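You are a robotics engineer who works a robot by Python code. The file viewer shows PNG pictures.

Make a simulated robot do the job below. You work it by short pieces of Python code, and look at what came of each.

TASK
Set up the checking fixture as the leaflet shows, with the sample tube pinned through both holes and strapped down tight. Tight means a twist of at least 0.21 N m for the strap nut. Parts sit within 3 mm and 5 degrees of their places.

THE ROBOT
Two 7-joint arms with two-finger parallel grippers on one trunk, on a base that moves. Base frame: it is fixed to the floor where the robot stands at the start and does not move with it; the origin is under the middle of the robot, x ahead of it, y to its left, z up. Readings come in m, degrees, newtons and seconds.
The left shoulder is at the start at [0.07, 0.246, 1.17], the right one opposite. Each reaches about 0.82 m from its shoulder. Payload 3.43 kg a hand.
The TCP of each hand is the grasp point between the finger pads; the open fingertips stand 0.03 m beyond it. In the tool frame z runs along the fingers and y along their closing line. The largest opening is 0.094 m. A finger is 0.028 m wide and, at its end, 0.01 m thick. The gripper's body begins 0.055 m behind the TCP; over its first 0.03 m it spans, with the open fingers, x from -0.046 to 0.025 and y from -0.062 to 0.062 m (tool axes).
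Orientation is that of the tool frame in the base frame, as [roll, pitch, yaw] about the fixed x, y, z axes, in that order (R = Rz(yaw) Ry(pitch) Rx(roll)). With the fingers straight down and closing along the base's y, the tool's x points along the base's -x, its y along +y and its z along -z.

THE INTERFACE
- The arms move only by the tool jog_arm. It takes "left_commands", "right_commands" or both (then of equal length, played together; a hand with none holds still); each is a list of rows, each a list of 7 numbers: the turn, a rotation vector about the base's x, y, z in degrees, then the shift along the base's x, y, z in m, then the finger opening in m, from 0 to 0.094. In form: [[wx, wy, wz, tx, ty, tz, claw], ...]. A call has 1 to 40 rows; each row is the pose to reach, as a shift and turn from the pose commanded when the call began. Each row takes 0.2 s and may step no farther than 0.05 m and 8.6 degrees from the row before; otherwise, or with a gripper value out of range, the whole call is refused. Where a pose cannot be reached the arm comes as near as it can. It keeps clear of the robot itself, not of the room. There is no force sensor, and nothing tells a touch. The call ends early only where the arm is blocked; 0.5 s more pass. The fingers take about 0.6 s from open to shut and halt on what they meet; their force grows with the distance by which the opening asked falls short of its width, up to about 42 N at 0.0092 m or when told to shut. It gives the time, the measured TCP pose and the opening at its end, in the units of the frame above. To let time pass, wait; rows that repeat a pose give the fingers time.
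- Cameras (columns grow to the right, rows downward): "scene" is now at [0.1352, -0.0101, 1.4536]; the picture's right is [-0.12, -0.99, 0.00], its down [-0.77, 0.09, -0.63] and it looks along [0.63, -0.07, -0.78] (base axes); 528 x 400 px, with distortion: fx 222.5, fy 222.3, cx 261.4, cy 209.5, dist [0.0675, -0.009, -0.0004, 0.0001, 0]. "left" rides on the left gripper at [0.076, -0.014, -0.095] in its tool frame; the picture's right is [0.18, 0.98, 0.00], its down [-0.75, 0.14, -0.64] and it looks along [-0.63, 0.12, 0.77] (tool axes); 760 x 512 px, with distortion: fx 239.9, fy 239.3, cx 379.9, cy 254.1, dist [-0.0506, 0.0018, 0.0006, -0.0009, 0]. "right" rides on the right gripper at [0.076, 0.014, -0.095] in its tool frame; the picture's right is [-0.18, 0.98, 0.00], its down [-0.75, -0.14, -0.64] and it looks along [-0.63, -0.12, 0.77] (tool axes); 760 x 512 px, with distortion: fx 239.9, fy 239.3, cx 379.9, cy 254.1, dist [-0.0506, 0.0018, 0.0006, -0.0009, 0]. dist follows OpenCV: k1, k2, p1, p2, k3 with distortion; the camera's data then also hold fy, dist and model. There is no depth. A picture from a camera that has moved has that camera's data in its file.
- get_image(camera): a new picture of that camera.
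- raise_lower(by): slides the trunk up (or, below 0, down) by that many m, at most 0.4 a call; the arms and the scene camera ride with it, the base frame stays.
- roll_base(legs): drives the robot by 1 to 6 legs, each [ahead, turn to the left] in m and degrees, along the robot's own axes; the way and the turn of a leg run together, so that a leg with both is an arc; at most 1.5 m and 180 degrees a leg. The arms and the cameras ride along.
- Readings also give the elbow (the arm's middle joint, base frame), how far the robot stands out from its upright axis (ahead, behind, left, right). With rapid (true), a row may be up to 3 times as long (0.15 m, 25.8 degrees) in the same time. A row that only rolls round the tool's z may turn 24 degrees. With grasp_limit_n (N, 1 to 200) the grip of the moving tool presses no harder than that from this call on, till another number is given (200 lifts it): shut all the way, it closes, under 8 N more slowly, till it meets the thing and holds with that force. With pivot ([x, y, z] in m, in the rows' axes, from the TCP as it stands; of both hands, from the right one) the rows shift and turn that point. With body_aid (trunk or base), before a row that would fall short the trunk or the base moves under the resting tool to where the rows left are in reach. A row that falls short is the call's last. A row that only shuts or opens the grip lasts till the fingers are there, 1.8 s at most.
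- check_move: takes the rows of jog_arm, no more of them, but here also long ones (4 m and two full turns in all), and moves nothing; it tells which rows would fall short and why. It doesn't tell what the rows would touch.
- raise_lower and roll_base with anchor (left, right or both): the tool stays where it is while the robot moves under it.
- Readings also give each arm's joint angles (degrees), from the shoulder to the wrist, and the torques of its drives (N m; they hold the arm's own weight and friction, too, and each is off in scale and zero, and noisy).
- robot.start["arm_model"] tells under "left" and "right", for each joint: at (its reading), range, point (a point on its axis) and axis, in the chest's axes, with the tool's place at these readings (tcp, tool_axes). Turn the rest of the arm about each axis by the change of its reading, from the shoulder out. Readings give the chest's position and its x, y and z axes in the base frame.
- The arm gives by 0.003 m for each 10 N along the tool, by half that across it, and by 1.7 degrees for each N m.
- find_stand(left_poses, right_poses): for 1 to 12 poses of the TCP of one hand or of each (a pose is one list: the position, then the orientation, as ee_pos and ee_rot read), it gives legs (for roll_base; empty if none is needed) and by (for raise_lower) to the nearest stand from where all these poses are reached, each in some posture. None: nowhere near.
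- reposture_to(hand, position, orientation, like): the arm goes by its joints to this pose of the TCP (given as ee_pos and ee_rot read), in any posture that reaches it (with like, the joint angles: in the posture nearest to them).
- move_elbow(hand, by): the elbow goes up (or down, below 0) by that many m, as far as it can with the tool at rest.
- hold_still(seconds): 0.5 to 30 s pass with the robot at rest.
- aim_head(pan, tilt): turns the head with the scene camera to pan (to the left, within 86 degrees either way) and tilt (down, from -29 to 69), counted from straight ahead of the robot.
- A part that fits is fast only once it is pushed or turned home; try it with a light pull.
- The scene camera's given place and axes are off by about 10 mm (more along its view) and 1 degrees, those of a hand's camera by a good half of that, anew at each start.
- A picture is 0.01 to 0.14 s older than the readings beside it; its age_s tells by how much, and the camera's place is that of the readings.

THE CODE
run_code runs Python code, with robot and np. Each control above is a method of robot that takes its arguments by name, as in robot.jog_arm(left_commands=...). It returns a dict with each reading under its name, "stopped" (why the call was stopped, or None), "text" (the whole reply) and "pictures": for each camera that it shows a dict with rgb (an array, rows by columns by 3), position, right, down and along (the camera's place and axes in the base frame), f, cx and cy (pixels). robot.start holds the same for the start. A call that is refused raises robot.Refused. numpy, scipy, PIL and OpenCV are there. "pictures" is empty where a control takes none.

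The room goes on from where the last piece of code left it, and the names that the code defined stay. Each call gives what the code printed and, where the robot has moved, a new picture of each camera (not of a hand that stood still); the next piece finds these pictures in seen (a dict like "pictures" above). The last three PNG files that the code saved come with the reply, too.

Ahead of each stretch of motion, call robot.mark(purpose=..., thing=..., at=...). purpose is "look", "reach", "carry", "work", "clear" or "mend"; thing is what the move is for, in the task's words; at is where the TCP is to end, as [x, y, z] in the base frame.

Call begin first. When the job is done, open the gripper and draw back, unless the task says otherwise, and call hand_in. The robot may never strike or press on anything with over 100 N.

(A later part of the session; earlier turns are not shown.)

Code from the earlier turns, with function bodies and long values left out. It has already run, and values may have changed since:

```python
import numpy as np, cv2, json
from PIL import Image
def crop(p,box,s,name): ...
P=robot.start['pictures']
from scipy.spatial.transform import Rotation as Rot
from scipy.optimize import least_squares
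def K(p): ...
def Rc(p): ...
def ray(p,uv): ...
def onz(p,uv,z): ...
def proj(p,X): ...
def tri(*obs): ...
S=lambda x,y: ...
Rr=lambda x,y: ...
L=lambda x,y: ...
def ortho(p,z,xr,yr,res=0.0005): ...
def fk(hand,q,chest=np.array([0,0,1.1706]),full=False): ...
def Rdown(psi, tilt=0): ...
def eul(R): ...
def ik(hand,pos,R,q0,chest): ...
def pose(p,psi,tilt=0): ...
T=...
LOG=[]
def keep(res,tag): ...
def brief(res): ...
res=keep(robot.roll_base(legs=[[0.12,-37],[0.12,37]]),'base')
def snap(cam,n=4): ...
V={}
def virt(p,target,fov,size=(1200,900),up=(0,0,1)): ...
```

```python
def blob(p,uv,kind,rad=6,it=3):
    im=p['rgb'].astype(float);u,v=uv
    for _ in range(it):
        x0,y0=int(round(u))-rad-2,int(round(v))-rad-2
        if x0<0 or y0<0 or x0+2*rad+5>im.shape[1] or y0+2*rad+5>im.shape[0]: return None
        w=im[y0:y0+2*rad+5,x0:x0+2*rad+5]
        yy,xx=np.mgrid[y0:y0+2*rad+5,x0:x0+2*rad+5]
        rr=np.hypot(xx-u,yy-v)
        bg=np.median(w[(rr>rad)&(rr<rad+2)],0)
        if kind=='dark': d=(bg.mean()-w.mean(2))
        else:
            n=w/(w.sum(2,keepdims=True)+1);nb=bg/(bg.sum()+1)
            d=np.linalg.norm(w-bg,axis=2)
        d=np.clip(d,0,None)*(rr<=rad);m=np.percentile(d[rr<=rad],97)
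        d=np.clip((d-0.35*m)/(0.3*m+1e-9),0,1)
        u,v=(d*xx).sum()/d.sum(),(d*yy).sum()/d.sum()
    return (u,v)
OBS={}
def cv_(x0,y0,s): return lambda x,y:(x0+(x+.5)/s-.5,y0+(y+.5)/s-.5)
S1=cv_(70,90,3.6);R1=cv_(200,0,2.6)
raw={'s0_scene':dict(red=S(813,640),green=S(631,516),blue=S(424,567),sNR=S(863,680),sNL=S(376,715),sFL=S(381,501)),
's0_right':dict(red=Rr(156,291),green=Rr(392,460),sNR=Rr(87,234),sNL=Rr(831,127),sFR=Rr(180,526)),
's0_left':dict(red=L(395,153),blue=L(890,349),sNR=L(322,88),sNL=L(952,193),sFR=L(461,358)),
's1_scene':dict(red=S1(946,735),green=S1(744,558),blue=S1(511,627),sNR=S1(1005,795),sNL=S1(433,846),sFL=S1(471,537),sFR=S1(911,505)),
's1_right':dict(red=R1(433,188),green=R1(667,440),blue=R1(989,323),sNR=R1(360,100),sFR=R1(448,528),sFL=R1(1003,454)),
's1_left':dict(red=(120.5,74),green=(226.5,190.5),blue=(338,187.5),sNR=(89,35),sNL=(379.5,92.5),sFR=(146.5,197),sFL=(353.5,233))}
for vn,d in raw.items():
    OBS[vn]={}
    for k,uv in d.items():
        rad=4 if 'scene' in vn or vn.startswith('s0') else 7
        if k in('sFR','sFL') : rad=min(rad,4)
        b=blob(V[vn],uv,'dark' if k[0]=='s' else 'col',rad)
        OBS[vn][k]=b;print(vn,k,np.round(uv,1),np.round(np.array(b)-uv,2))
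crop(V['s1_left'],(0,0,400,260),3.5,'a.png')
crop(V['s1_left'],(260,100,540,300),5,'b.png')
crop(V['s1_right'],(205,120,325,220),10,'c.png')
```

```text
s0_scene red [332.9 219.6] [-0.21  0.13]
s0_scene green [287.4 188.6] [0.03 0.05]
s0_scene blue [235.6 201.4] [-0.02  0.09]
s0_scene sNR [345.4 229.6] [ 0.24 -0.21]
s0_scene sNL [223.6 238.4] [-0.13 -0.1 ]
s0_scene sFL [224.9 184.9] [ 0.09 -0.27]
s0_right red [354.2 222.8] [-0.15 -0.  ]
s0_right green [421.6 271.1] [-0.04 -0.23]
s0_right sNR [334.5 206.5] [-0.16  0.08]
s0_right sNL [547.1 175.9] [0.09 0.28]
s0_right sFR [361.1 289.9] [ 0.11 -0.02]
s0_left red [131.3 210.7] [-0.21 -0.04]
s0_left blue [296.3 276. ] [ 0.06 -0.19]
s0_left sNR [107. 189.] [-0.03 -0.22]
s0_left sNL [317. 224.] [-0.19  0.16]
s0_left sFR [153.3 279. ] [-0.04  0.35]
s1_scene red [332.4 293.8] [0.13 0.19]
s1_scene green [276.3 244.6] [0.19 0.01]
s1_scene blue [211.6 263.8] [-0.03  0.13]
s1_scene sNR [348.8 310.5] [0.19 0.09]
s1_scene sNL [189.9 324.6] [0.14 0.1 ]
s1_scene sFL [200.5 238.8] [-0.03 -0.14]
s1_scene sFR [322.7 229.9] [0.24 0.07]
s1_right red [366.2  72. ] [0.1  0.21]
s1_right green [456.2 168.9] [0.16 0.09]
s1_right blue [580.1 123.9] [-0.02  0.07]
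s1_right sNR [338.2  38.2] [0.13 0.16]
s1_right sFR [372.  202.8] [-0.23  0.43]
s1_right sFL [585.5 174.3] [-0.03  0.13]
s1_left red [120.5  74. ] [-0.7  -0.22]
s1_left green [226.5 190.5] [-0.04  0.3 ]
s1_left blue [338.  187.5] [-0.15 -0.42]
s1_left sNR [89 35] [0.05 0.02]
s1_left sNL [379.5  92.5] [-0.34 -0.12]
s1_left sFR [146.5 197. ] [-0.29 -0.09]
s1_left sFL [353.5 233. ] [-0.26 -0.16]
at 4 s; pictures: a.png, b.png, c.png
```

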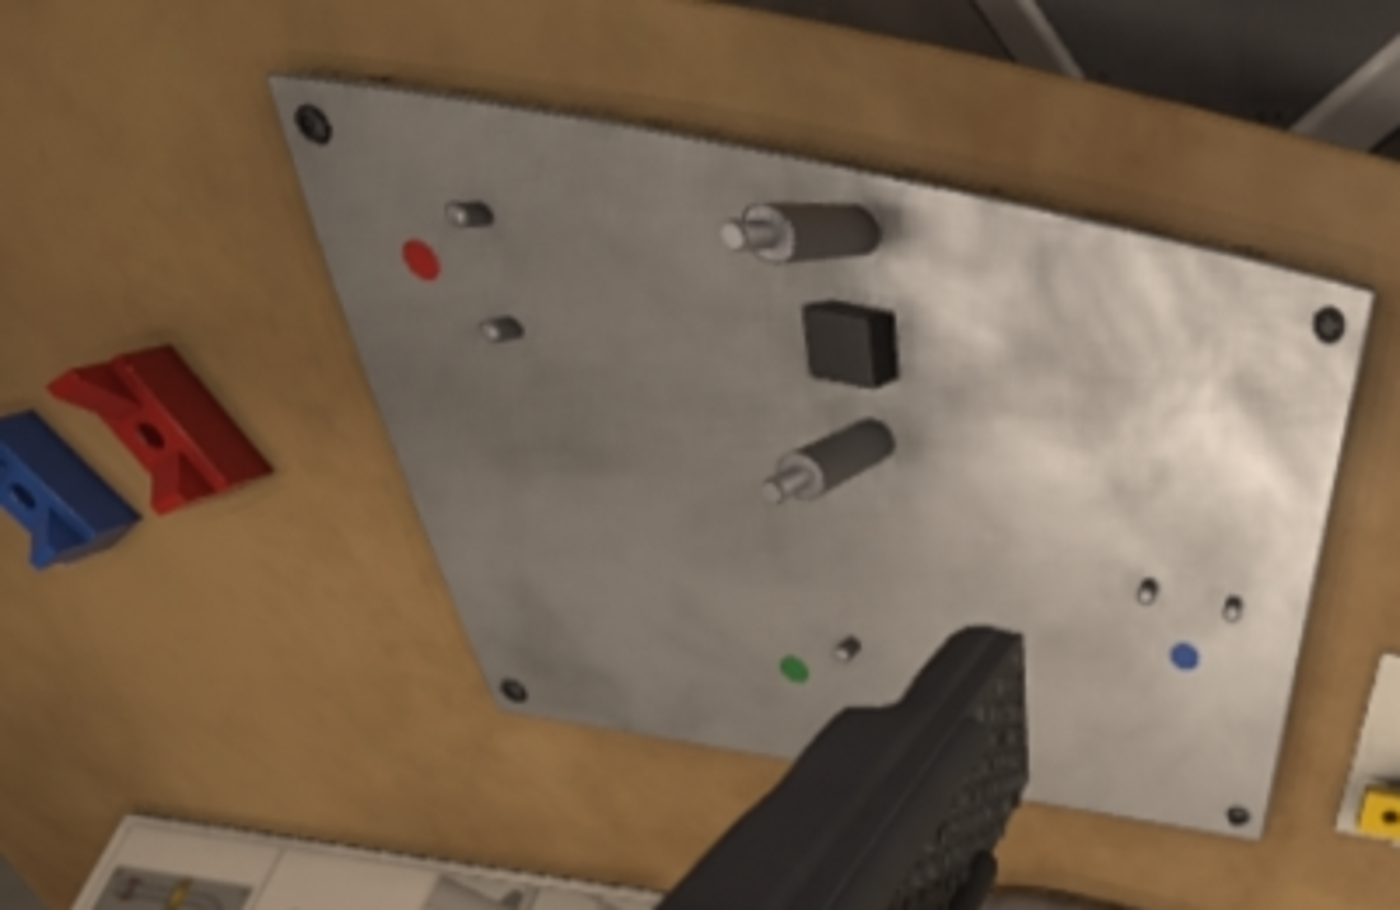

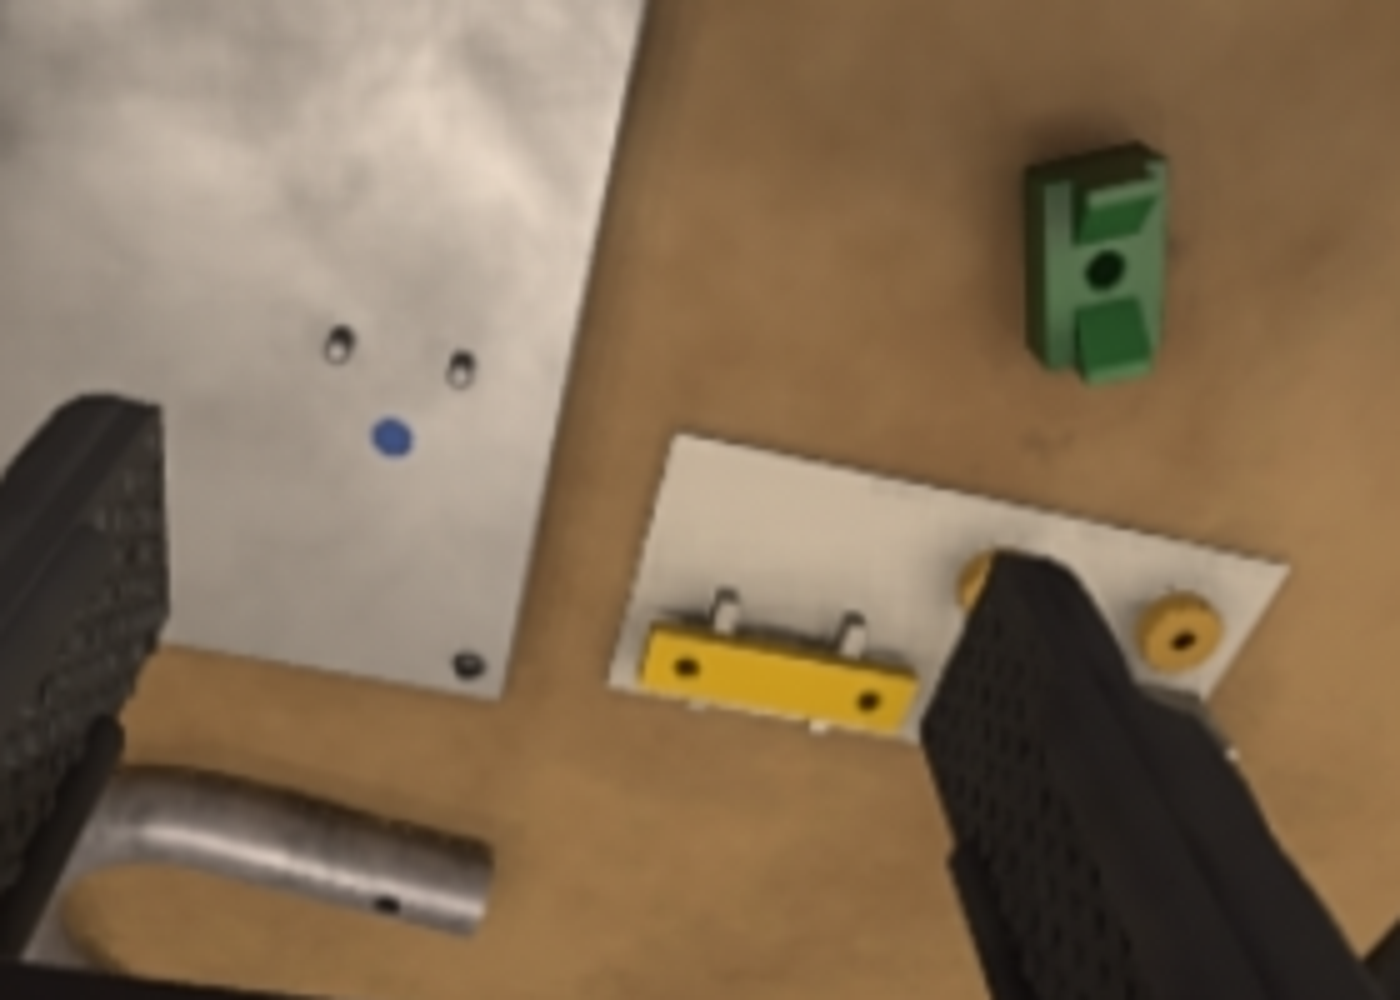

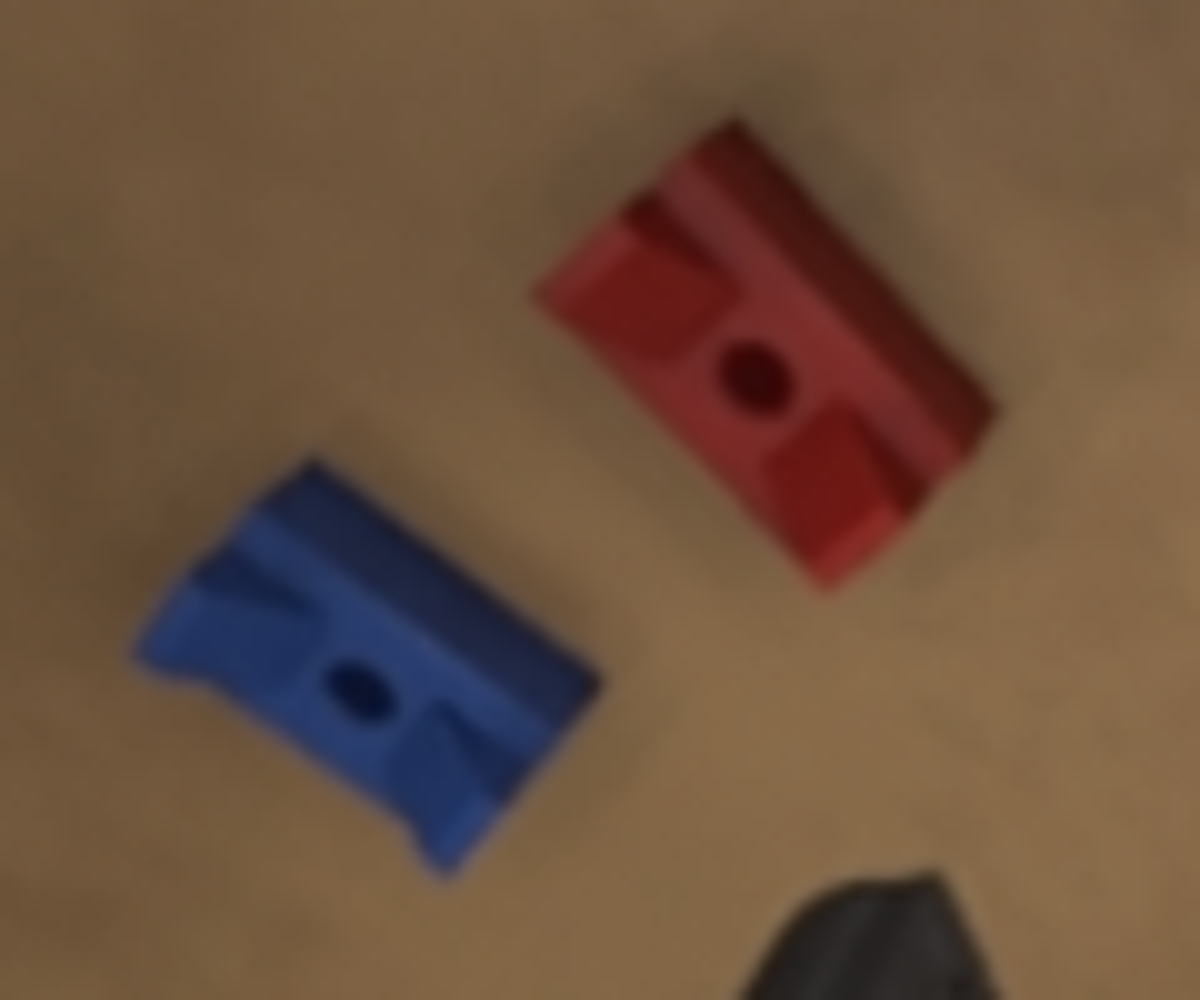

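```python
L1=cv_(0,0,3.5);L2=cv_(260,100,5);R2=cv_(205,120,10)
OBS['s1_left'].update(dR1=L1(456,215),dR2=L1(489,332),dG1=L1(842,654),dB1=L2(337,352),dB2=L2(459,377),st1=L1(733,236),st2=L1(773,491),hG=L2(1105,270),hR=L1(151,435),hB=L1(22,494),stL=L2(868,701),stR=L2(686,667),n2=L2(1183,640),tS=L2(387,905))
OBS['s1_right'].update(dR1=R1(488,130),dR2=R1(499,222),dG1=R1(725,408),dB1=R1(987,273),dB2=R1(1055,265),st2=R1(843,234),hG=R1(1411,91),hR=R2(757,377),hB=R2(360,693),stL=R1(1243,402),stR=R1(1139,413),n1=R1(1329,312),n2=R1(1426,311),tS=R1(939,614))
OBS['s1_scene'].update(hG=S1(177,802),hR=S1(1116,606),hB=S1(1208,555),stL=S1(270,570),n1=S1(207,638),tS=S1(497,414),tL=S1(413,300))
OBS['s0_scene'].update(tS=S(398,403),tL=S(308,312),stL=S(206,523),stR=S(288,517),hR=S(965,546))
OBS['s0_right'].update(hG=Rr(1130,168),n1=Rr(1065,339),n2=Rr(1184,326),stL=Rr(981,414))
OBS['s0_left'].update(hG=L(1197,292),n1=L(1181,402),n2=L(1273,416))
PLANE=['red','green','blue','sNR','sNL','sFR','sFL']
def camof(vn): return vn.split('_')[1]
def adj(p,m,n=np.zeros(6)):
    R=Rc(p);q=dict(p)
    q['position']=np.array(p['position'])+R@m[3:]+n[3:]
    R2=Rot.from_rotvec(n[:3]).as_matrix()@R@Rot.from_rotvec(m[:3]).as_matrix()
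    q['right'],q['down'],q['along']=R2.T
    return q
MOUNT={c:np.zeros(6) for c in('scene','left','right')};PTS={};CV={}
EXTRA=[]
def BA(verbose=True):
    vs=list(OBS);names=sorted({k for v in vs for k in OBS[v] if sum(k in OBS[w] for w in vs)>=2})
    cams=['scene','left','right']
    X0=[tri(*[(V[v],OBS[v][k]) for v in vs if k in OBS[v]])[0] for k in names]
    x0=np.r_[np.concatenate([MOUNT[c] for c in cams]),np.zeros(6*len(vs)),np.ravel(X0)]
    idx={k:i for i,k in enumerate(names)}
    def un(x):
        return {c:x[6*i:6*i+6] for i,c in enumerate(cams)},x[18:18+6*len(vs)].reshape(-1,6),x[18+6*len(vs):].reshape(-1,3)
    def f(x,det=False):
        M,N,X=un(x);out=[];D={}
        for v,n in zip(vs,N):
            ks=[k for k in OBS[v] if k in idx]
            q=adj(V[v],M[camof(v)],n)
            e=proj(q,X[[idx[k] for k in ks]])-np.array([OBS[v][k] for k in ks])
            w=np.array([0.2 if k in PLANE[:3] else 0.35 for k in ks])
            D[v]=dict(zip(ks,np.round(np.linalg.norm(e,axis=1),2)))
            out+=[(e/w[:,None]).ravel(),n[:3]/np.radians(0.08),n[3:]/0.0008]
        for c in cams:
            k=1 if c=='scene' else .55
            out+=[M[c][:3]/np.radians(0.7*k),M[c][3:]/(0.007*k)]
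        z=X[[idx[k] for k in PLANE[:3]],2];out.append((z-z.mean())/0.0001)
        z2=X[[idx[k] for k in PLANE[3:]],2];out.append((z2-z2.mean())/0.0002);out.append([(z2.mean()-z.mean())/0.001])
        for fn in EXTRA: out.append(np.ravel(fn(M,{k:X[i] for k,i in idx.items()})))
        return D if det else np.concatenate(out)
    r=least_squares(f,x0,loss='soft_l1',f_scale=2.5,x_scale=1e-3)
    M,N,X=un(r.x);MOUNT.update(M);PTS.update(dict(zip(names,X)))
    for v,n in zip(vs,N): CV[v]=adj(V[v],M[camof(v)],n)
    if verbose:
        cov=np.linalg.inv(r.jac.T@r.jac);sd=np.sqrt(np.diag(cov));Ms,_,Xs=un(sd)
        for c in cams: print(c,np.degrees(M[c][:3]),M[c][3:]*1000,'sd',np.degrees(Ms[c][:3]),Ms[c][3:]*1000)
        for k in names: print(k,PTS[k],np.round(Xs[idx[k]]*1000,1))
        for v,d in f(r.x,True).items(): print(v,{k:float(e) for k,e in d.items() if e>0.5},np.round(N[vs.index(v)][3:]*1000,1))
BA()
```

```text
scene [ 0.5162 -0.3873 -0.153 ] [-2.891   4.5341  7.9028] sd [0.2069 0.1931 0.1635] [3.1519 3.3322 2.945 ]
left [ 0.4055  0.0801 -0.0247] [ 1.5318 -0.822   1.6627] sd [0.1388 0.1512 0.1536] [2.781  2.7625 2.7859]
right [-0.4592 -0.0649  0.3076] [-2.5105  2.8143 -3.6627] sd [0.1685 0.1534 0.1594] [2.7947 2.7963 2.8134]
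blue [0.6488 0.0254 0.877 ] [3.  2.9 3.1]
dB1 [0.6182 0.0078 0.8888] [3.  2.9 3.2]
dB2 [0.6192 0.0455 0.8886] [3.  2.9 3.2]
dG1 [ 0.6701 -0.1298  0.8886] [3.1 2.9 3.2]
dR1 [ 0.5174 -0.2464  0.8895] [2.9 2.9 3.2]
dR2 [ 0.5551 -0.2472  0.8895] [3.  2.9 3.2]
green [ 0.6888 -0.1608  0.877 ] [3.1 2.9 3.1]
hB [ 0.6525 -0.5244  0.8795] [3.4 3.8 3.5]
hG [0.5522 0.2333 0.8794] [3.1 3.1 3.2]
hR [ 0.6169 -0.4337  0.8793] [3.2 3.4 3.3]
n1 [0.6678 0.2481 0.877 ] [3.3 3.2 3.2]
n2 [0.6733 0.3253 0.8755] [3.4 3.4 3.3]
red [ 0.5355 -0.277   0.877 ] [3.  2.9 3.1]
sFL [0.7348 0.0611 0.8774] [3.2 3.  3.1]
sFR [ 0.7249 -0.3093  0.8774] [3.3 3.2 3.1]
sNL [0.5045 0.0676 0.8774] [2.9 2.8 3.1]
sNR [ 0.4948 -0.3029  0.8774] [3.  3.  3.1]
st2 [ 0.5765 -0.108   0.9568] [2.9 2.8 3. ]
stL [0.7192 0.2135 0.8809] [3.3 3.2 3.3]
stR [0.7173 0.1416 0.8811] [3.3 3.1 3.3]
tL [1.0212 0.1347 0.8912] [10.4  4.3  7.9]
tS [0.8517 0.042  0.8941] [3.6 3.1 3.3]
s0_scene {} [-0.  0.  0.]
s0_right {} [ 0.2  0.3 -0.1]
s0_left {} [-0.2 -0.4 -0.1]
s1_scene {} [ 0.   0.  -0.2]
s1_right {} [-0.2 -0.4  0.3]
s1_left {} [ 0.2  0.5 -0. ]
at 4 s; pictures: none, as the robot has not moved
```

```python
def toolcam(hand):
    sg=-1 if hand=='left' else 1
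    # exact nominal axes from the start readings
    p=dict(P[hand]);Rt=Rot.from_euler('xyz',robot.start[hand+'_ee_rot'],degrees=True).as_matrix()
    return p,Rt
for hand in('left','right'):
    for vn,res in(('s0_',robot.start),('s1_',LOG[0][1])):
        Rt=Rot.from_euler('xyz',res[hand+'_ee_rot'],degrees=True).as_matrix();p=V[vn+hand]
        print(hand,(Rt.T@Rc(p)).T.ravel(),Rt.T@(p['position']-res[hand+'_ee_pos']))
def nomcam(hand):
    sg=-1 if hand=='left' else 1
    al=np.array([-0.076,-0.014*sg,0.092]);al=np.array([-0.632,-0.1183*sg,0.766]);al/=np.linalg.norm(al)
    rt=np.array([-0.184*sg,0.983,0]);rt-=al*(al@rt);rt/=np.linalg.norm(rt)
    p=dict(P[hand]);p.update(position=np.array([0.076,0.014*sg,-0.095]),right=rt,down=np.cross(al,rt),along=al);return p
def overlay(p,segs,box,s,name,img=None,pts=None):
    x0,y0,x1,y1=[int(b) for b in box];x0=max(x0,0);y0=max(y0,0)
    im=(p['rgb'] if img is None else img)[y0:y1,x0:x1]
    im=cv2.resize(im,None,fx=s,fy=s,interpolation=cv2.INTER_CUBIC).copy()
    for sg in segs:
        uv=(proj(p,sg)-[x0,y0]+.5)*s-.5
        cv2.polylines(im,[np.round(uv*16).astype(np.int32)],False,(0,255,255),1,cv2.LINE_AA,4)
    if pts is not None:
        for uv in (proj(p,pts)-[x0,y0]+.5)*s-.5:
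            cv2.drawMarker(im,tuple(np.round(uv).astype(int)),(255,0,255),cv2.MARKER_CROSS,9,1)
    Image.fromarray(im).save(name);return cv_(x0,y0,s)
def gam(im,g=0.55): return (255*(im/255.)**g).astype(np.uint8)
segs=[[(0.014,sg*0.047,-0.03),(0.014,sg*0.047,0.03),(-0.014,sg*0.047,0.03),(-0.014,sg*0.047,-0.03)] for sg in(1,-1)]
for hand,nm in(('left','a.png'),('right','b.png')):
    q=adj(nomcam(hand),MOUNT[hand]);overlay(q,segs,(170,160,600,370),3.5,nm,gam(V['s1_'+hand]['rgb']))
```

```text
left [ 0.1841  0.9829 -0.0009 -0.7531  0.1405 -0.6427 -0.6316  0.119   0.7661] [ 0.0751 -0.0154 -0.095 ]
left [ 0.1848  0.9828 -0.0001 -0.7543  0.1418 -0.641  -0.63    0.1185  0.7675] [ 0.075  -0.017  -0.0944]
right [-0.185   0.9827  0.002  -0.7537 -0.1406 -0.642  -0.6307 -0.1203  0.7667] [ 0.0776  0.0142 -0.0948]
right [-0.1845  0.9828 -0.0006 -0.7528 -0.1417 -0.6428 -0.6319 -0.1181  0.766 ] [ 0.0769  0.0146 -0.0934]
at 4 s; pictures: a.png, b.png
```

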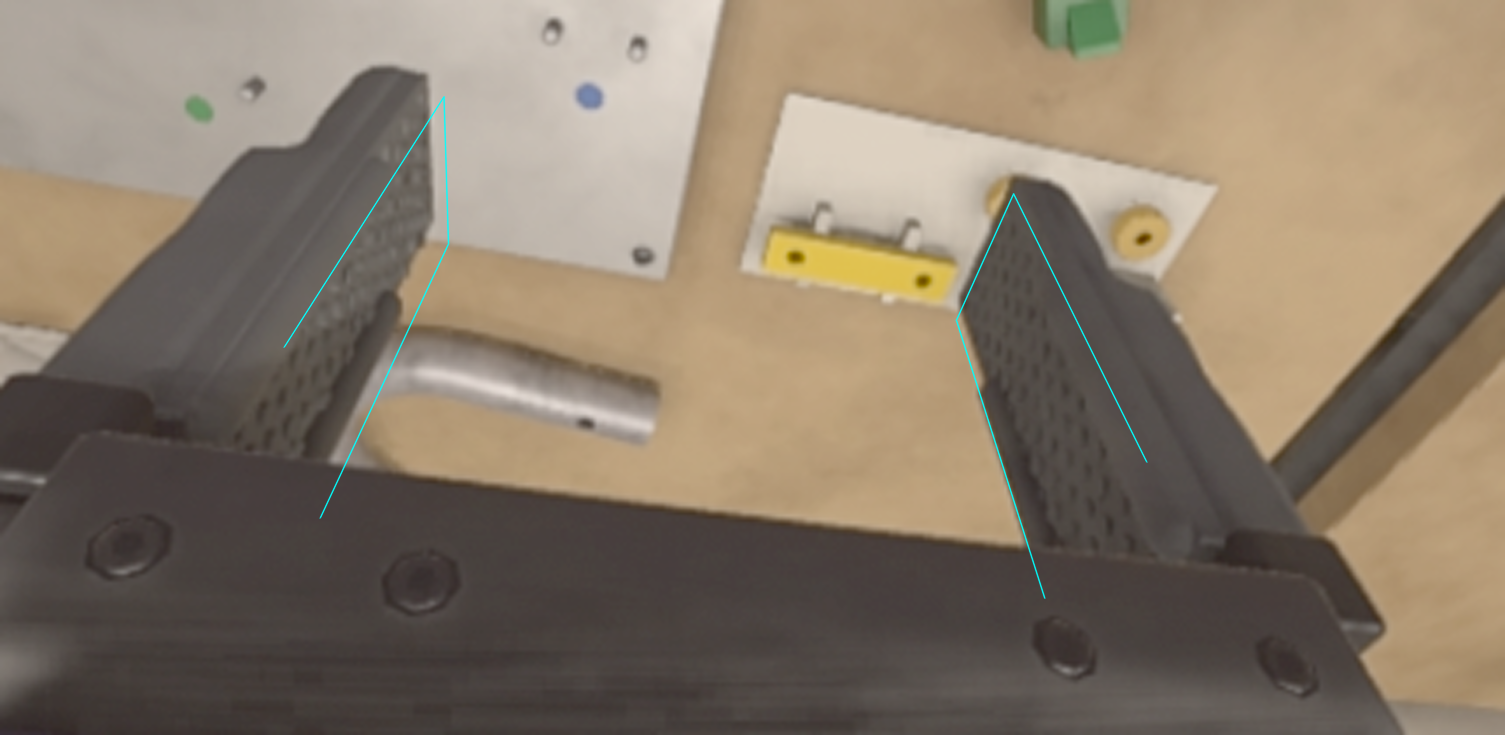

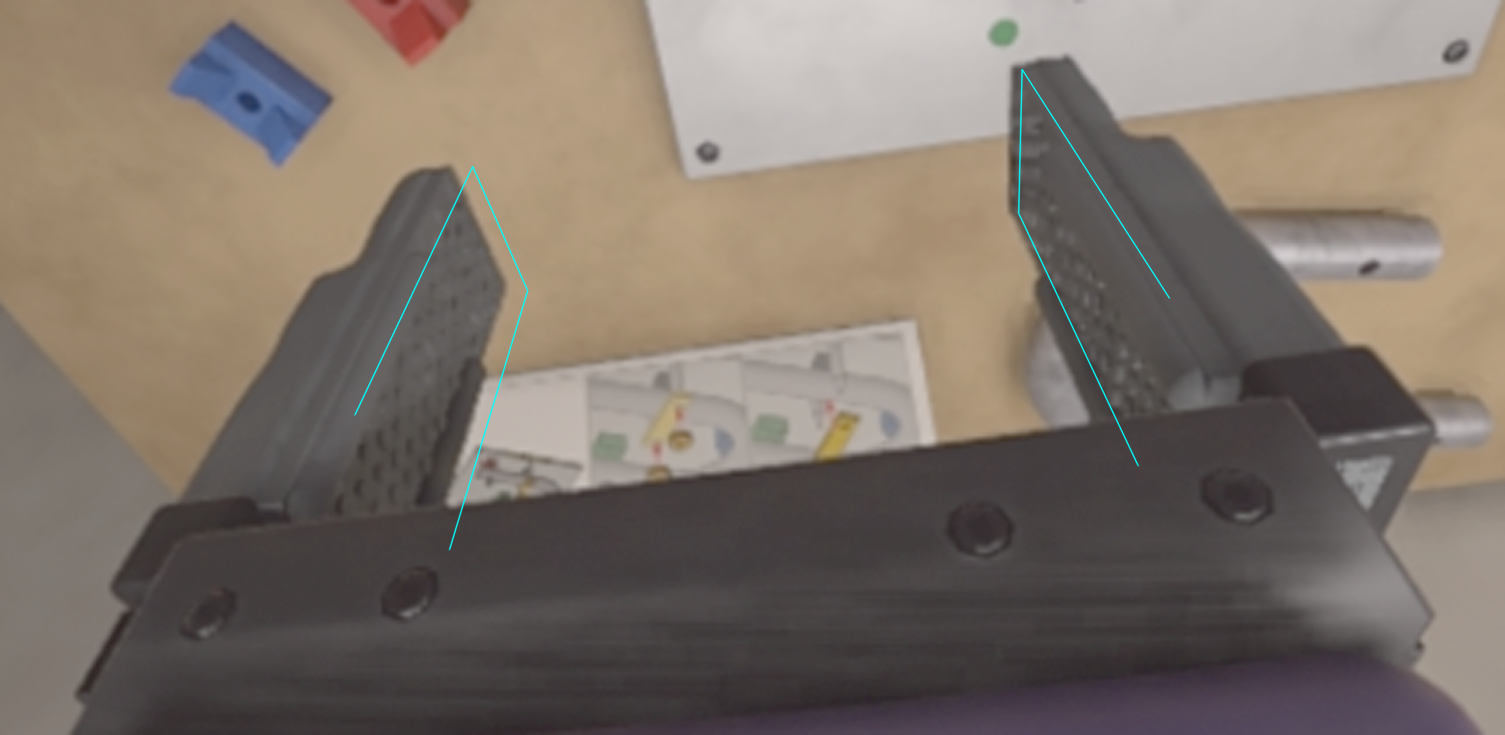

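```python
F=cv_(170,160,3.5)
FT={'left':[F(428,74),F(433,218),F(1012,177),F(958,298)],'right':[F(451,166),F(505,287),F(1012,66),F(1009,208)]}
SC={'left':[F(128,546),F(421,581),F(1065,647),F(1287,666)],'right':[F(209,613),F(409,593),F(981,528),F(1237,495)]}
NOM={h:nomcam(h) for h in('left','right')}
def BA(verbose=True,show=None):
    vs=list(OBS);names=sorted({k for v in vs for k in OBS[v] if sum(k in OBS[w] for w in vs)>=2})
    cams=['scene','left','right']
    X0=[PTS[k] if k in PTS else tri(*[(V[v],OBS[v][k]) for v in vs if k in OBS[v]])[0] for k in names]
    g0=[0.025,0.028,0.05,-0.058, 0.014,0.047,0.03,0.]
    x0=np.r_[np.concatenate([MOUNT[c] for c in cams]),np.zeros(6*len(vs)),np.ravel(X0),g0]
    idx={k:i for i,k in enumerate(names)}
    def un(x):
        return {c:x[6*i:6*i+6] for i,c in enumerate(cams)},x[18:18+6*len(vs)].reshape(-1,6),x[18+6*len(vs):-8].reshape(-1,3),x[-8:]
    def f(x,det=False):
        M,N,X,g=un(x);out=[];D={}
        for v,n in zip(vs,N):
            ks=[k for k in OBS[v] if k in idx]
            q=adj(V[v],M[camof(v)],n)
            e=proj(q,X[[idx[k] for k in ks]])-np.array([OBS[v][k] for k in ks])
            w=np.array([0.2 if k in PLANE[:3] else 0.35 for k in ks])
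            D[v]=dict(zip(ks,np.round(np.linalg.norm(e,axis=1),2)))
            out+=[(e/w[:,None]).ravel(),n[:3]/np.radians(0.08),n[3:]/0.0008]
        for c in cams:
            k=1 if c=='scene' else .55
            out+=[M[c][:3]/np.radians(0.7*k),M[c][3:]/(0.007*k)]
        for h in('left','right'):
            q=adj(NOM[h],M[h]);a,b,c,x_=g[4:]
            e=proj(q,[(x_+a,-b,c),(x_-a,-b,c),(x_+a,b,c),(x_-a,b,c)])-np.array(FT[h]);out.append(e.ravel()/0.6)
            e2=proj(q,[(g[0],y,g[3]) for y in(-g[2],-g[1],g[1],g[2])])-np.array(SC[h]);out.append(e2.ravel()/0.6)
            D[h]=dict(enumerate(np.round(np.linalg.norm(np.r_[e,e2],axis=1),2)))
        out.append((g[4:]-g0[4:])/[0.0005,0.0004,0.0007,0.0004])
        z=X[[idx[k] for k in PLANE[:3]],2];out.append((z-z.mean())/0.0001)
        z2=X[[idx[k] for k in PLANE[3:]],2];out.append((z2-z2.mean())/0.0002);out.append([(z2.mean()-z.mean())/0.001])
        return D if det else np.concatenate(out)
    r=least_squares(f,x0,loss='soft_l1',f_scale=2.5,x_scale=1e-3)
    M,N,X,g=un(r.x);MOUNT.update(M);PTS.update(dict(zip(names,X)))
    for v,n in zip(vs,N): CV[v]=adj(V[v],M[camof(v)],n)
    if verbose:
        cov=np.linalg.inv(r.jac.T@r.jac);sd=np.sqrt(np.diag(cov));Ms,_,Xs,_=un(sd);print('g',g)
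        for c in cams: print(c,np.degrees(M[c][:3]),M[c][3:]*1000,'sd',np.degrees(Ms[c][:3]),Ms[c][3:]*1000)
        for k in (show or names): print(k,PTS[k],np.round(Xs[idx[k]]*1000,1))
        for v,d in f(r.x,True).items(): print(v,{k:float(e) for k,e in d.items() if e>0.6},np.round(N[vs.index(v)][3:]*1000,1) if v in vs else '')
BA()
```

```text
g [ 0.0234  0.0216  0.0393 -0.0624  0.0133  0.0473  0.0299  0.0001]
scene [ 0.5315 -0.4399 -0.1146] [-4.8048  3.1006 11.0254] sd [0.2043 0.1628 0.1104] [1.9848 2.382  1.6093]
left [ 0.4285  0.1145 -0.0036] [2.4615 2.2103 5.2451] sd [0.1314 0.0912 0.0806] [0.2451 0.6466 1.2539]
right [-0.5227  0.0025  0.3647] [-0.0013  2.9334 -1.3436] sd [0.1459 0.1027 0.0835] [0.2971 0.6645 1.2994]
blue [0.6518 0.0276 0.8764] [1.4 0.7 1.7]
dB1 [0.6213 0.0099 0.8882] [1.3 0.8 1.9]
dB2 [0.6222 0.0476 0.8881] [1.3 0.8 1.9]
dG1 [ 0.673  -0.1275  0.888 ] [1.4 0.8 1.9]
dR1 [ 0.5205 -0.2439  0.8889] [1.2 0.8 1.8]
dR2 [ 0.5581 -0.2447  0.8889] [1.2 0.8 1.9]
green [ 0.6916 -0.1584  0.8764] [1.4 0.7 1.7]
hB [ 0.6552 -0.5212  0.8788] [1.7 2.3 2.5]
hG [0.5553 0.2352 0.8789] [1.4 1.1 2. ]
hR [ 0.6198 -0.4307  0.8786] [1.5 1.6 2.1]
n1 [0.6708 0.2499 0.8768] [1.7 1.3 2. ]
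n2 [0.6763 0.327  0.8754] [1.8 1.6 2.1]
red [ 0.5386 -0.2744  0.8764] [1.2 0.8 1.7]
sFL [0.7377 0.0632 0.8768] [1.6 0.9 1.8]
sFR [ 0.7276 -0.3066  0.8768] [1.6 1.1 1.8]
sNL [0.5077 0.0697 0.8768] [1.1 0.7 1.8]
sNR [ 0.4979 -0.3003  0.8768] [1.2 0.9 1.8]
st2 [ 0.5795 -0.1058  0.956 ] [1.1 0.6 1.6]
stL [0.7221 0.2153 0.8807] [1.8 1.3 2.1]
stR [0.7201 0.1435 0.8808] [1.7 1.1 2. ]
tL [1.0237 0.1366 0.891 ] [9.9 2.9 7.4]
tS [0.8543 0.044  0.8937] [2.1 1.1 2.1]
s0_scene {} [0.1 0.  0. ]
s0_right {} [ 0.9  0.2 -0.2]
s0_left {} [-0.6 -0.4  0. ]
s1_scene {} [-0.   0.  -0.2]
s1_right {} [ 0.3 -0.4  0.3]
s1_left {} [-0.6  0.6 -0.1]
left {1: 0.61, 2: 0.69, 3: 0.69} 
right {1: 0.76, 3: 0.7}
at 4 s; pictures: none, as the robot has not moved
```

```python
cl,cr,cs=CV['s1_left'],CV['s1_right'],CV['s1_scene']
for n,a,b in [('r1',(273,470),(1000,408)),('r2',(172,346),(737,117)),('b1',(140,519),(607,683)),('b2',(34,410),(315,457)),('rtop',(47,386),(530,293)),('rtop2',(159,514),(828,596)),('btop',(38,570),(447,884))]:
    print(n,tri((cl,L1(*a)),(cr,R2(*b))))
for a in [(1027,168),(1140,142),(1027,340)]: print(onz(cl,L2(*a),0.858))
def Rz(a): return Rot.from_euler('z',a,degrees=True).as_matrix()
SD=dict(L=0.062,W=0.032,H=0.021,w=0.02,h=0.018,a=0.011,t=0.004)
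def saddle(c,yaw,d=None):
    # c: centre of the bottom face; long axis along local x
    d=d or SD;L_,W,H,w,h,a,t=[d[k] for k in 'L W H w h a t'.split()]
    segs=[]
    for z in(0,H): segs.append([(L_/2,W/2,z),(L_/2,-W/2,z),(-L_/2,-W/2,z),(-L_/2,W/2,z),(L_/2,W/2,z)])
    for sx in(1,-1):
        for sy in(1,-1):
            segs.append([(sx*L_/2,sy*W/2,0),(sx*L_/2,sy*W/2,H)])
            segs.append([(sx*a,sy*w/2,H),(sx*(L_/2-t),sy*w/2,H+h),(sx*L_/2,sy*w/2,H+h),(sx*L_/2,sy*w/2,H)])
        for x,z in((a,H),(L_/2-t,H+h),(L_/2,H+h)): segs.append([(sx*x,w/2,z),(sx*x,-w/2,z)])
    R=Rz(yaw) if np.isscalar(yaw) else yaw
    return [np.array(s_)@R.T+c for s_ in segs]
def around(p,X,r):
    u,v=proj(p,X)[0];return (u-r,v-r,u+r,v+r)
sg=saddle(np.r_[PTS['hG'][:2],.858],16)+saddle(np.r_[PTS['hR'][:2],.858],33)+saddle(np.r_[PTS['hB'][:2],.858],38)
overlay(cl,sg,around(cl,PTS['hG'],35),12,'a.png')
overlay(cr,sg,(205,120,325,220),10,'b.png')
overlay(cl,sg,(0,90,100,170),10,'c.png')
```

```text
r1 (array([ 0.638 , -0.4028,  0.8567]), [0.00012730326602801258, 0.00012730326602794406])
r2 (array([ 0.5871, -0.4265,  0.856 ]), [0.00018509503812282855, 0.00018509503812287617])
b1 (array([ 0.6708, -0.4911,  0.8571]), [0.00023405781227809583, 0.00023405781227779635])
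b2 (array([ 0.6227, -0.5225,  0.8546]), [0.00018790787923254055, 0.00018790787923285437])
rtop (array([ 0.5978, -0.4517,  0.8933]), [0.000216651209424243, 0.00021665120942423804])
rtop2 (array([ 0.6499, -0.4274,  0.8942]), [0.0005572687980657017, 0.0005572687980656883])
btop (array([ 0.686 , -0.5156,  0.8936]), [0.00033650803495713263, 0.0003365080349571508])
[0.5357 0.2081 0.858 ]
[0.5216 0.239  0.858 ]
[0.5859 0.2291 0.858 ]
at 4 s; pictures: a.png, b.png, c.png
```

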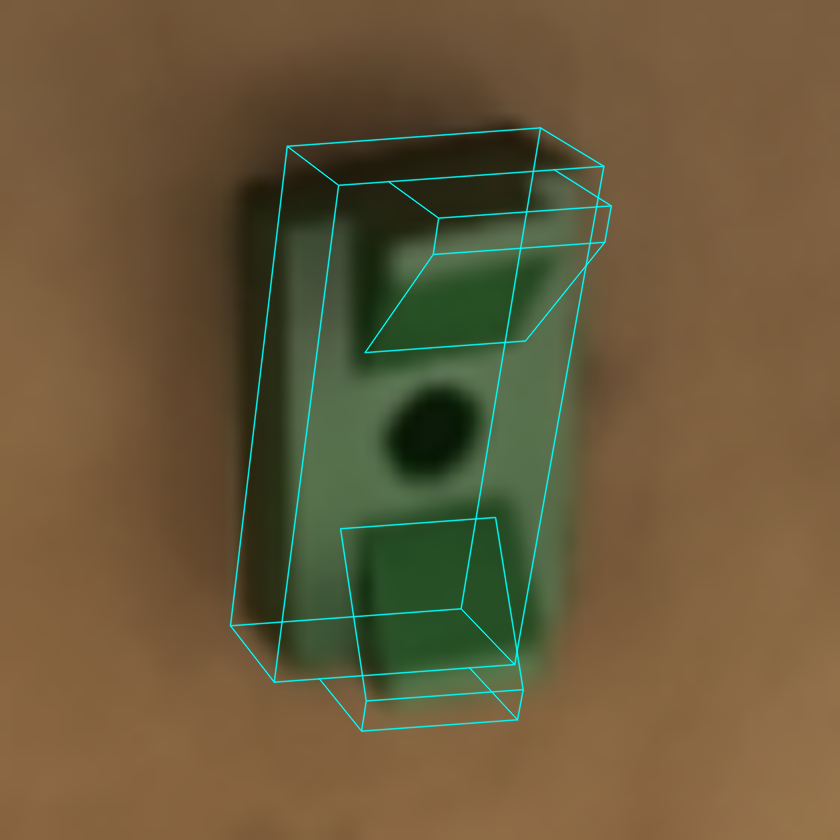

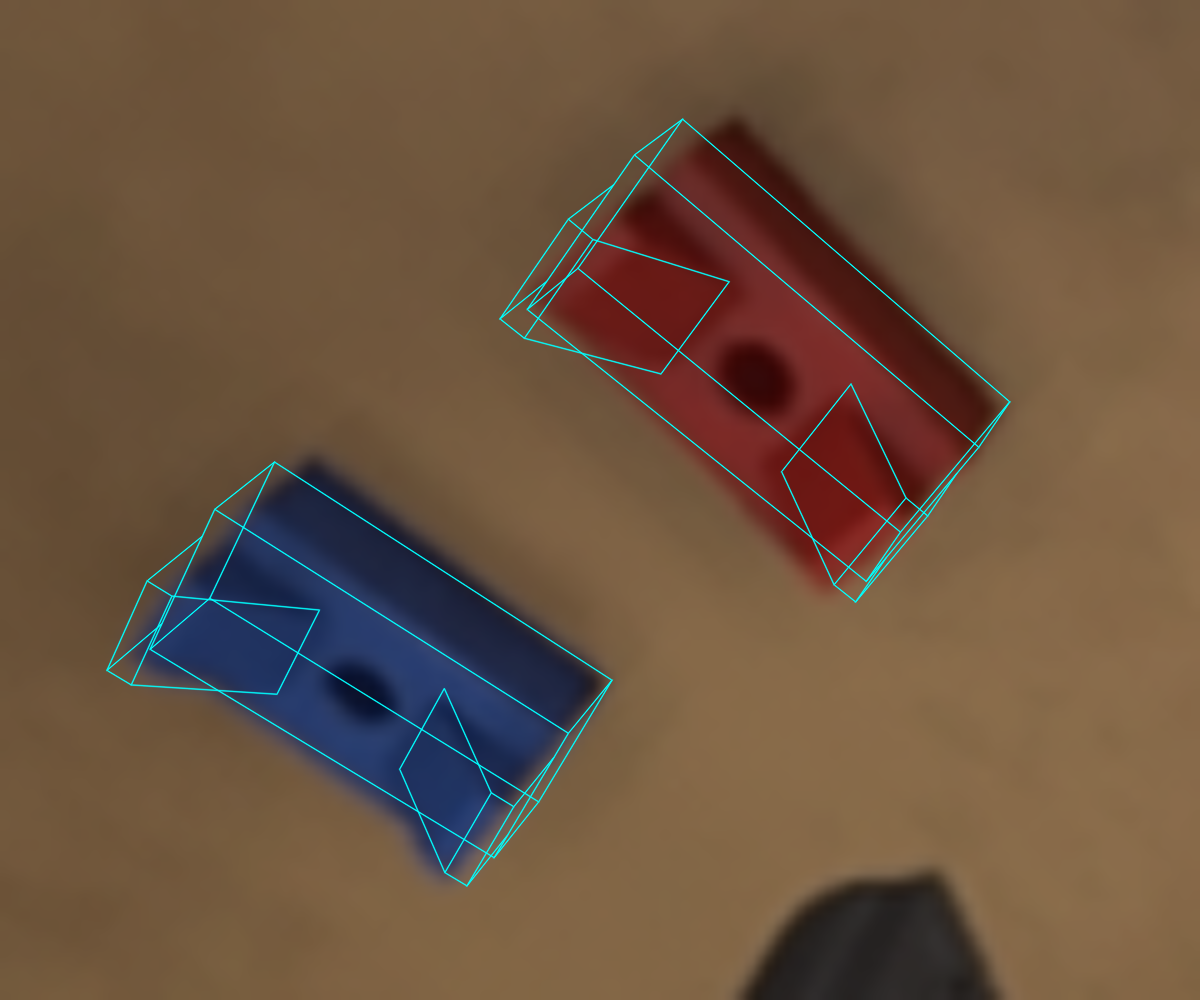

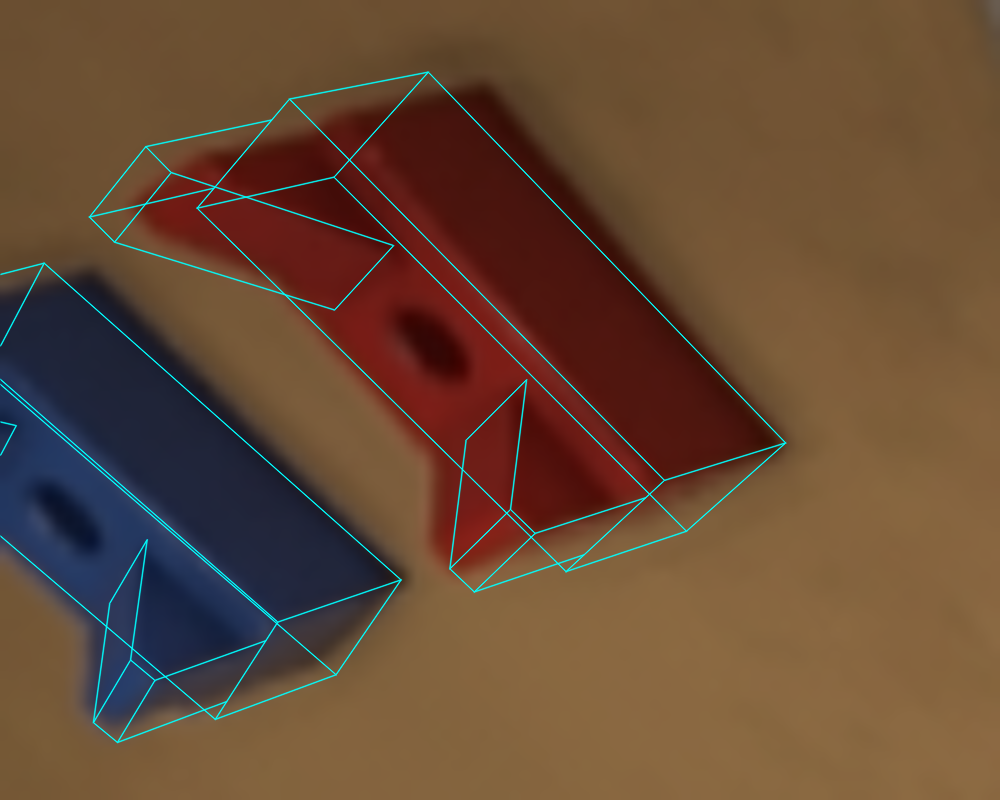

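```python
from scipy.spatial.transform import Slerp
SD.update(L=0.056,W=0.034,H=0.022,w=0.02,h=0.0155,a=0.0105,t=0.004)
ZT=0.856
def rd(res,h): return np.array(res[h+'_ee_pos']),Rot.from_euler('xyz',res[h+'_ee_rot'],degrees=True).as_matrix()
def tcp_from_cam(p,h):
    n=NOM[h];R=Rc(p)@Rc(n).T;return np.array(p['position'])-R@n['position'],R
CMD={};GRIP={'left':0.094,'right':0.094}
for h in('left','right'):
    a,Ra=rd(LOG[0][1],h);b,Rb=tcp_from_cam(V['s1_'+h],h)
    CMD[h]=((a+b)/2,Rot.from_matrix([Ra,Rb]).mean().as_matrix());print(h,a,b,eul(CMD[h][1]))
def mkpath(h,wps,v=0.036,w=6.5,blend=0.03):
    # wps: (pos,R,grip); gives a dense, corner-rounded path and its length in rows
    pts=[(CMD[h][0],CMD[h][1],GRIP[h])]+[(np.array(p,float),R,g) for p,R,g in wps]
    seg=[max(np.linalg.norm(b[0]-a[0])/v,np.degrees(Rot.from_matrix(b[1]@a[1].T).magnitude())/w,1e-3) for a,b in zip(pts,pts[1:])]
    T_=np.r_[0,np.cumsum(seg)];sl=Slerp(T_,Rot.from_matrix([p[1] for p in pts]))
    Pp=np.array([p[0] for p in pts]);G=[p[2] for p in pts];bw=blend/v
    def at(t):
        b=min(bw,t,T_[-1]-t);ts=np.clip(t+np.linspace(-b,b,9),0,T_[-1])
        return np.array([np.interp(ts,T_,Pp[:,i]).mean() for i in range(3)]),sl(ts).mean().as_matrix(),float(np.interp(t,T_,G))
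    return at,T_[-1]
def ease(n):
    u=np.arange(1,n+1);vel=np.minimum(1,np.minimum(u,n+1-u)/2.5);return np.cumsum(vel)/vel.sum()
def plan(paths,n=None,**kw):
    mk={h:mkpath(h,w,**kw) for h,w in paths.items()}
    n=n or int(np.ceil(max(T_ for _,T_ in mk.values())+1.6))
    out={}
    for h,(at,T_) in mk.items():
        rows=[]
        for e in ease(n):
            p,R,g=at(min(e*T_,T_))
            rows.append([float(x) for x in np.r_[np.degrees(Rot.from_matrix(R@CMD[h][1].T).as_rotvec()),p-CMD[h][0],np.clip(g,0,0.094)]])
        out[h]=rows
    return out
def chk(paths,**kw):
    pl=plan(paths,**kw);print(len(next(iter(pl.values()))),'rows');print(robot.check_move(**{h+'_commands':r for h,r in pl.items()})['text'])
LAST={}
def run(pl,tag='',**kw):
    res=robot.jog_arm(**{h+'_commands':r for h,r in pl.items()},**kw);LOG.append((tag,res));LAST['res']=res
    for h,r in pl.items():
        e=r[-1];CMD[h]=(CMD[h][0]+np.array(e[3:6]),Rot.from_rotvec(np.radians(e[:3])).as_matrix()@CMD[h][1]);GRIP[h]=e[6]
        a,Ra=rd(res,h)
        print(h,'cmd',CMD[h][0],'err mm',np.round((a-CMD[h][0])*1e3,1),'rot err',np.round(np.degrees(Rot.from_matrix(Ra@CMD[h][1].T).as_rotvec()),2),'grip',res[h+'_grip_width'])
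        if h in res['pictures']:
            b,Rb=tcp_from_cam(res['pictures'][h],h);print('   by cam',np.round((b-CMD[h][0])*1e3,1),np.round(np.degrees(Rot.from_matrix(Rb@CMD[h][1].T).as_rotvec()),2))
        print('   q',res[h+'_joint angles'],'tau',res[h+'_joint torques'])
    print('t',res['clock'],'stopped',res['stopped'],'chest',res['chest position'])
    extra=[l for l in res['text'].split('\n') if l.split(':')[0] not in res]
    if extra: print(extra)
    return res
def go(paths,tag='',n=None,v=0.036,w=6.5,blend=0.03,**kw): return run(plan(paths,n=n,v=v,w=w,blend=blend),tag,**kw)
pR=np.r_[PTS['hR'][:2],0.95];pG=np.r_[PTS['hG'][:2],0.95]
paths={'right':[(pR+[0,0.02,0.06],Rdown(22),0.07),(pR,Rdown(25),0.062)],'left':[(pG+[0,-0.02,0.06],Rdown(20),0.07),(pG,Rdown(23),0.062)]}
chk(paths)
```

```text
left [0.5484 0.0771 1.1596] [0.5491 0.0742 1.1588] [np.float64(-179.98925538742984), np.float64(-0.070138523612396), np.float64(-179.8767536789908)]
right [ 0.6006 -0.2697  1.1626] [ 0.5997 -0.2691  1.161 ] [np.float64(179.88154450620257), np.float64(0.09902885235793579), np.float64(-179.715604509548)]
10 rows
every row is in reach
at 4 s; pictures: scene
```

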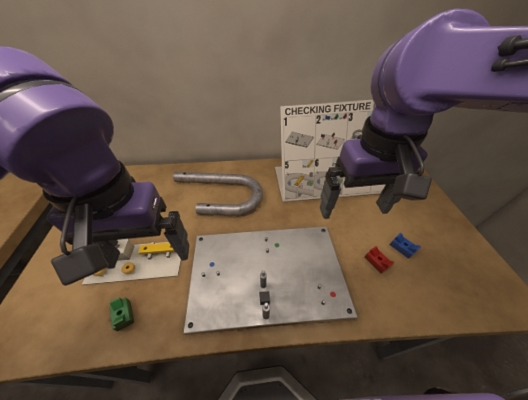

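```python
robot.mark(purpose='reach',thing='red and green saddles',at=[float(x) for x in pR])
res=go(paths,'pre_rg')
for c in('left','right','scene'): V['s2_'+c]=snap(c,4)
def cal(vn): return adj(V[vn],MOUNT[camof(vn)])
q=cal('s2_right');overlay(q,saddle(np.r_[PTS['hR'][:2],ZT],25),around(q,PTS['hR'],70),7,'a.png',gam(q['rgb'],.7))
q=cal('s2_left');overlay(q,saddle(np.r_[PTS['hG'][:2],ZT],23),around(q,PTS['hG'],70),7,'b.png',gam(q['rgb'],.7))
Image.fromarray(virt(V['s2_scene'],(0.9,-0.42,1.0),45)).save('c.png')
```

```text
right cmd [ 0.6198 -0.4307  0.95  ] err mm [0.  1.  0.2] rot err [-0.08  0.18 -0.1 ] grip 0.0616
   q [140.0, 85.5, 33.7, 124.6, -60.1, -99.8, 43.4] tau [8.18, -7.1, 7.82, -0.26, -0.01, 0.06, 0.03]
left cmd [0.5553 0.2352 0.95  ] err mm [-0.  -0.8  0. ] rot err [-0. -0.  0.] grip 0.0617
   q [131.9, 93.3, 42.3, 140.1, 50.2, 106.7, -143.2] tau [5.93, -5.96, 6.79, 1.66, -0.07, -0.08, 0.02]
t 7.1 stopped None chest [0.2238, -0.0749, 1.1689]
at 7 s; pictures: scene, right, left, a.png, b.png, c.png
```

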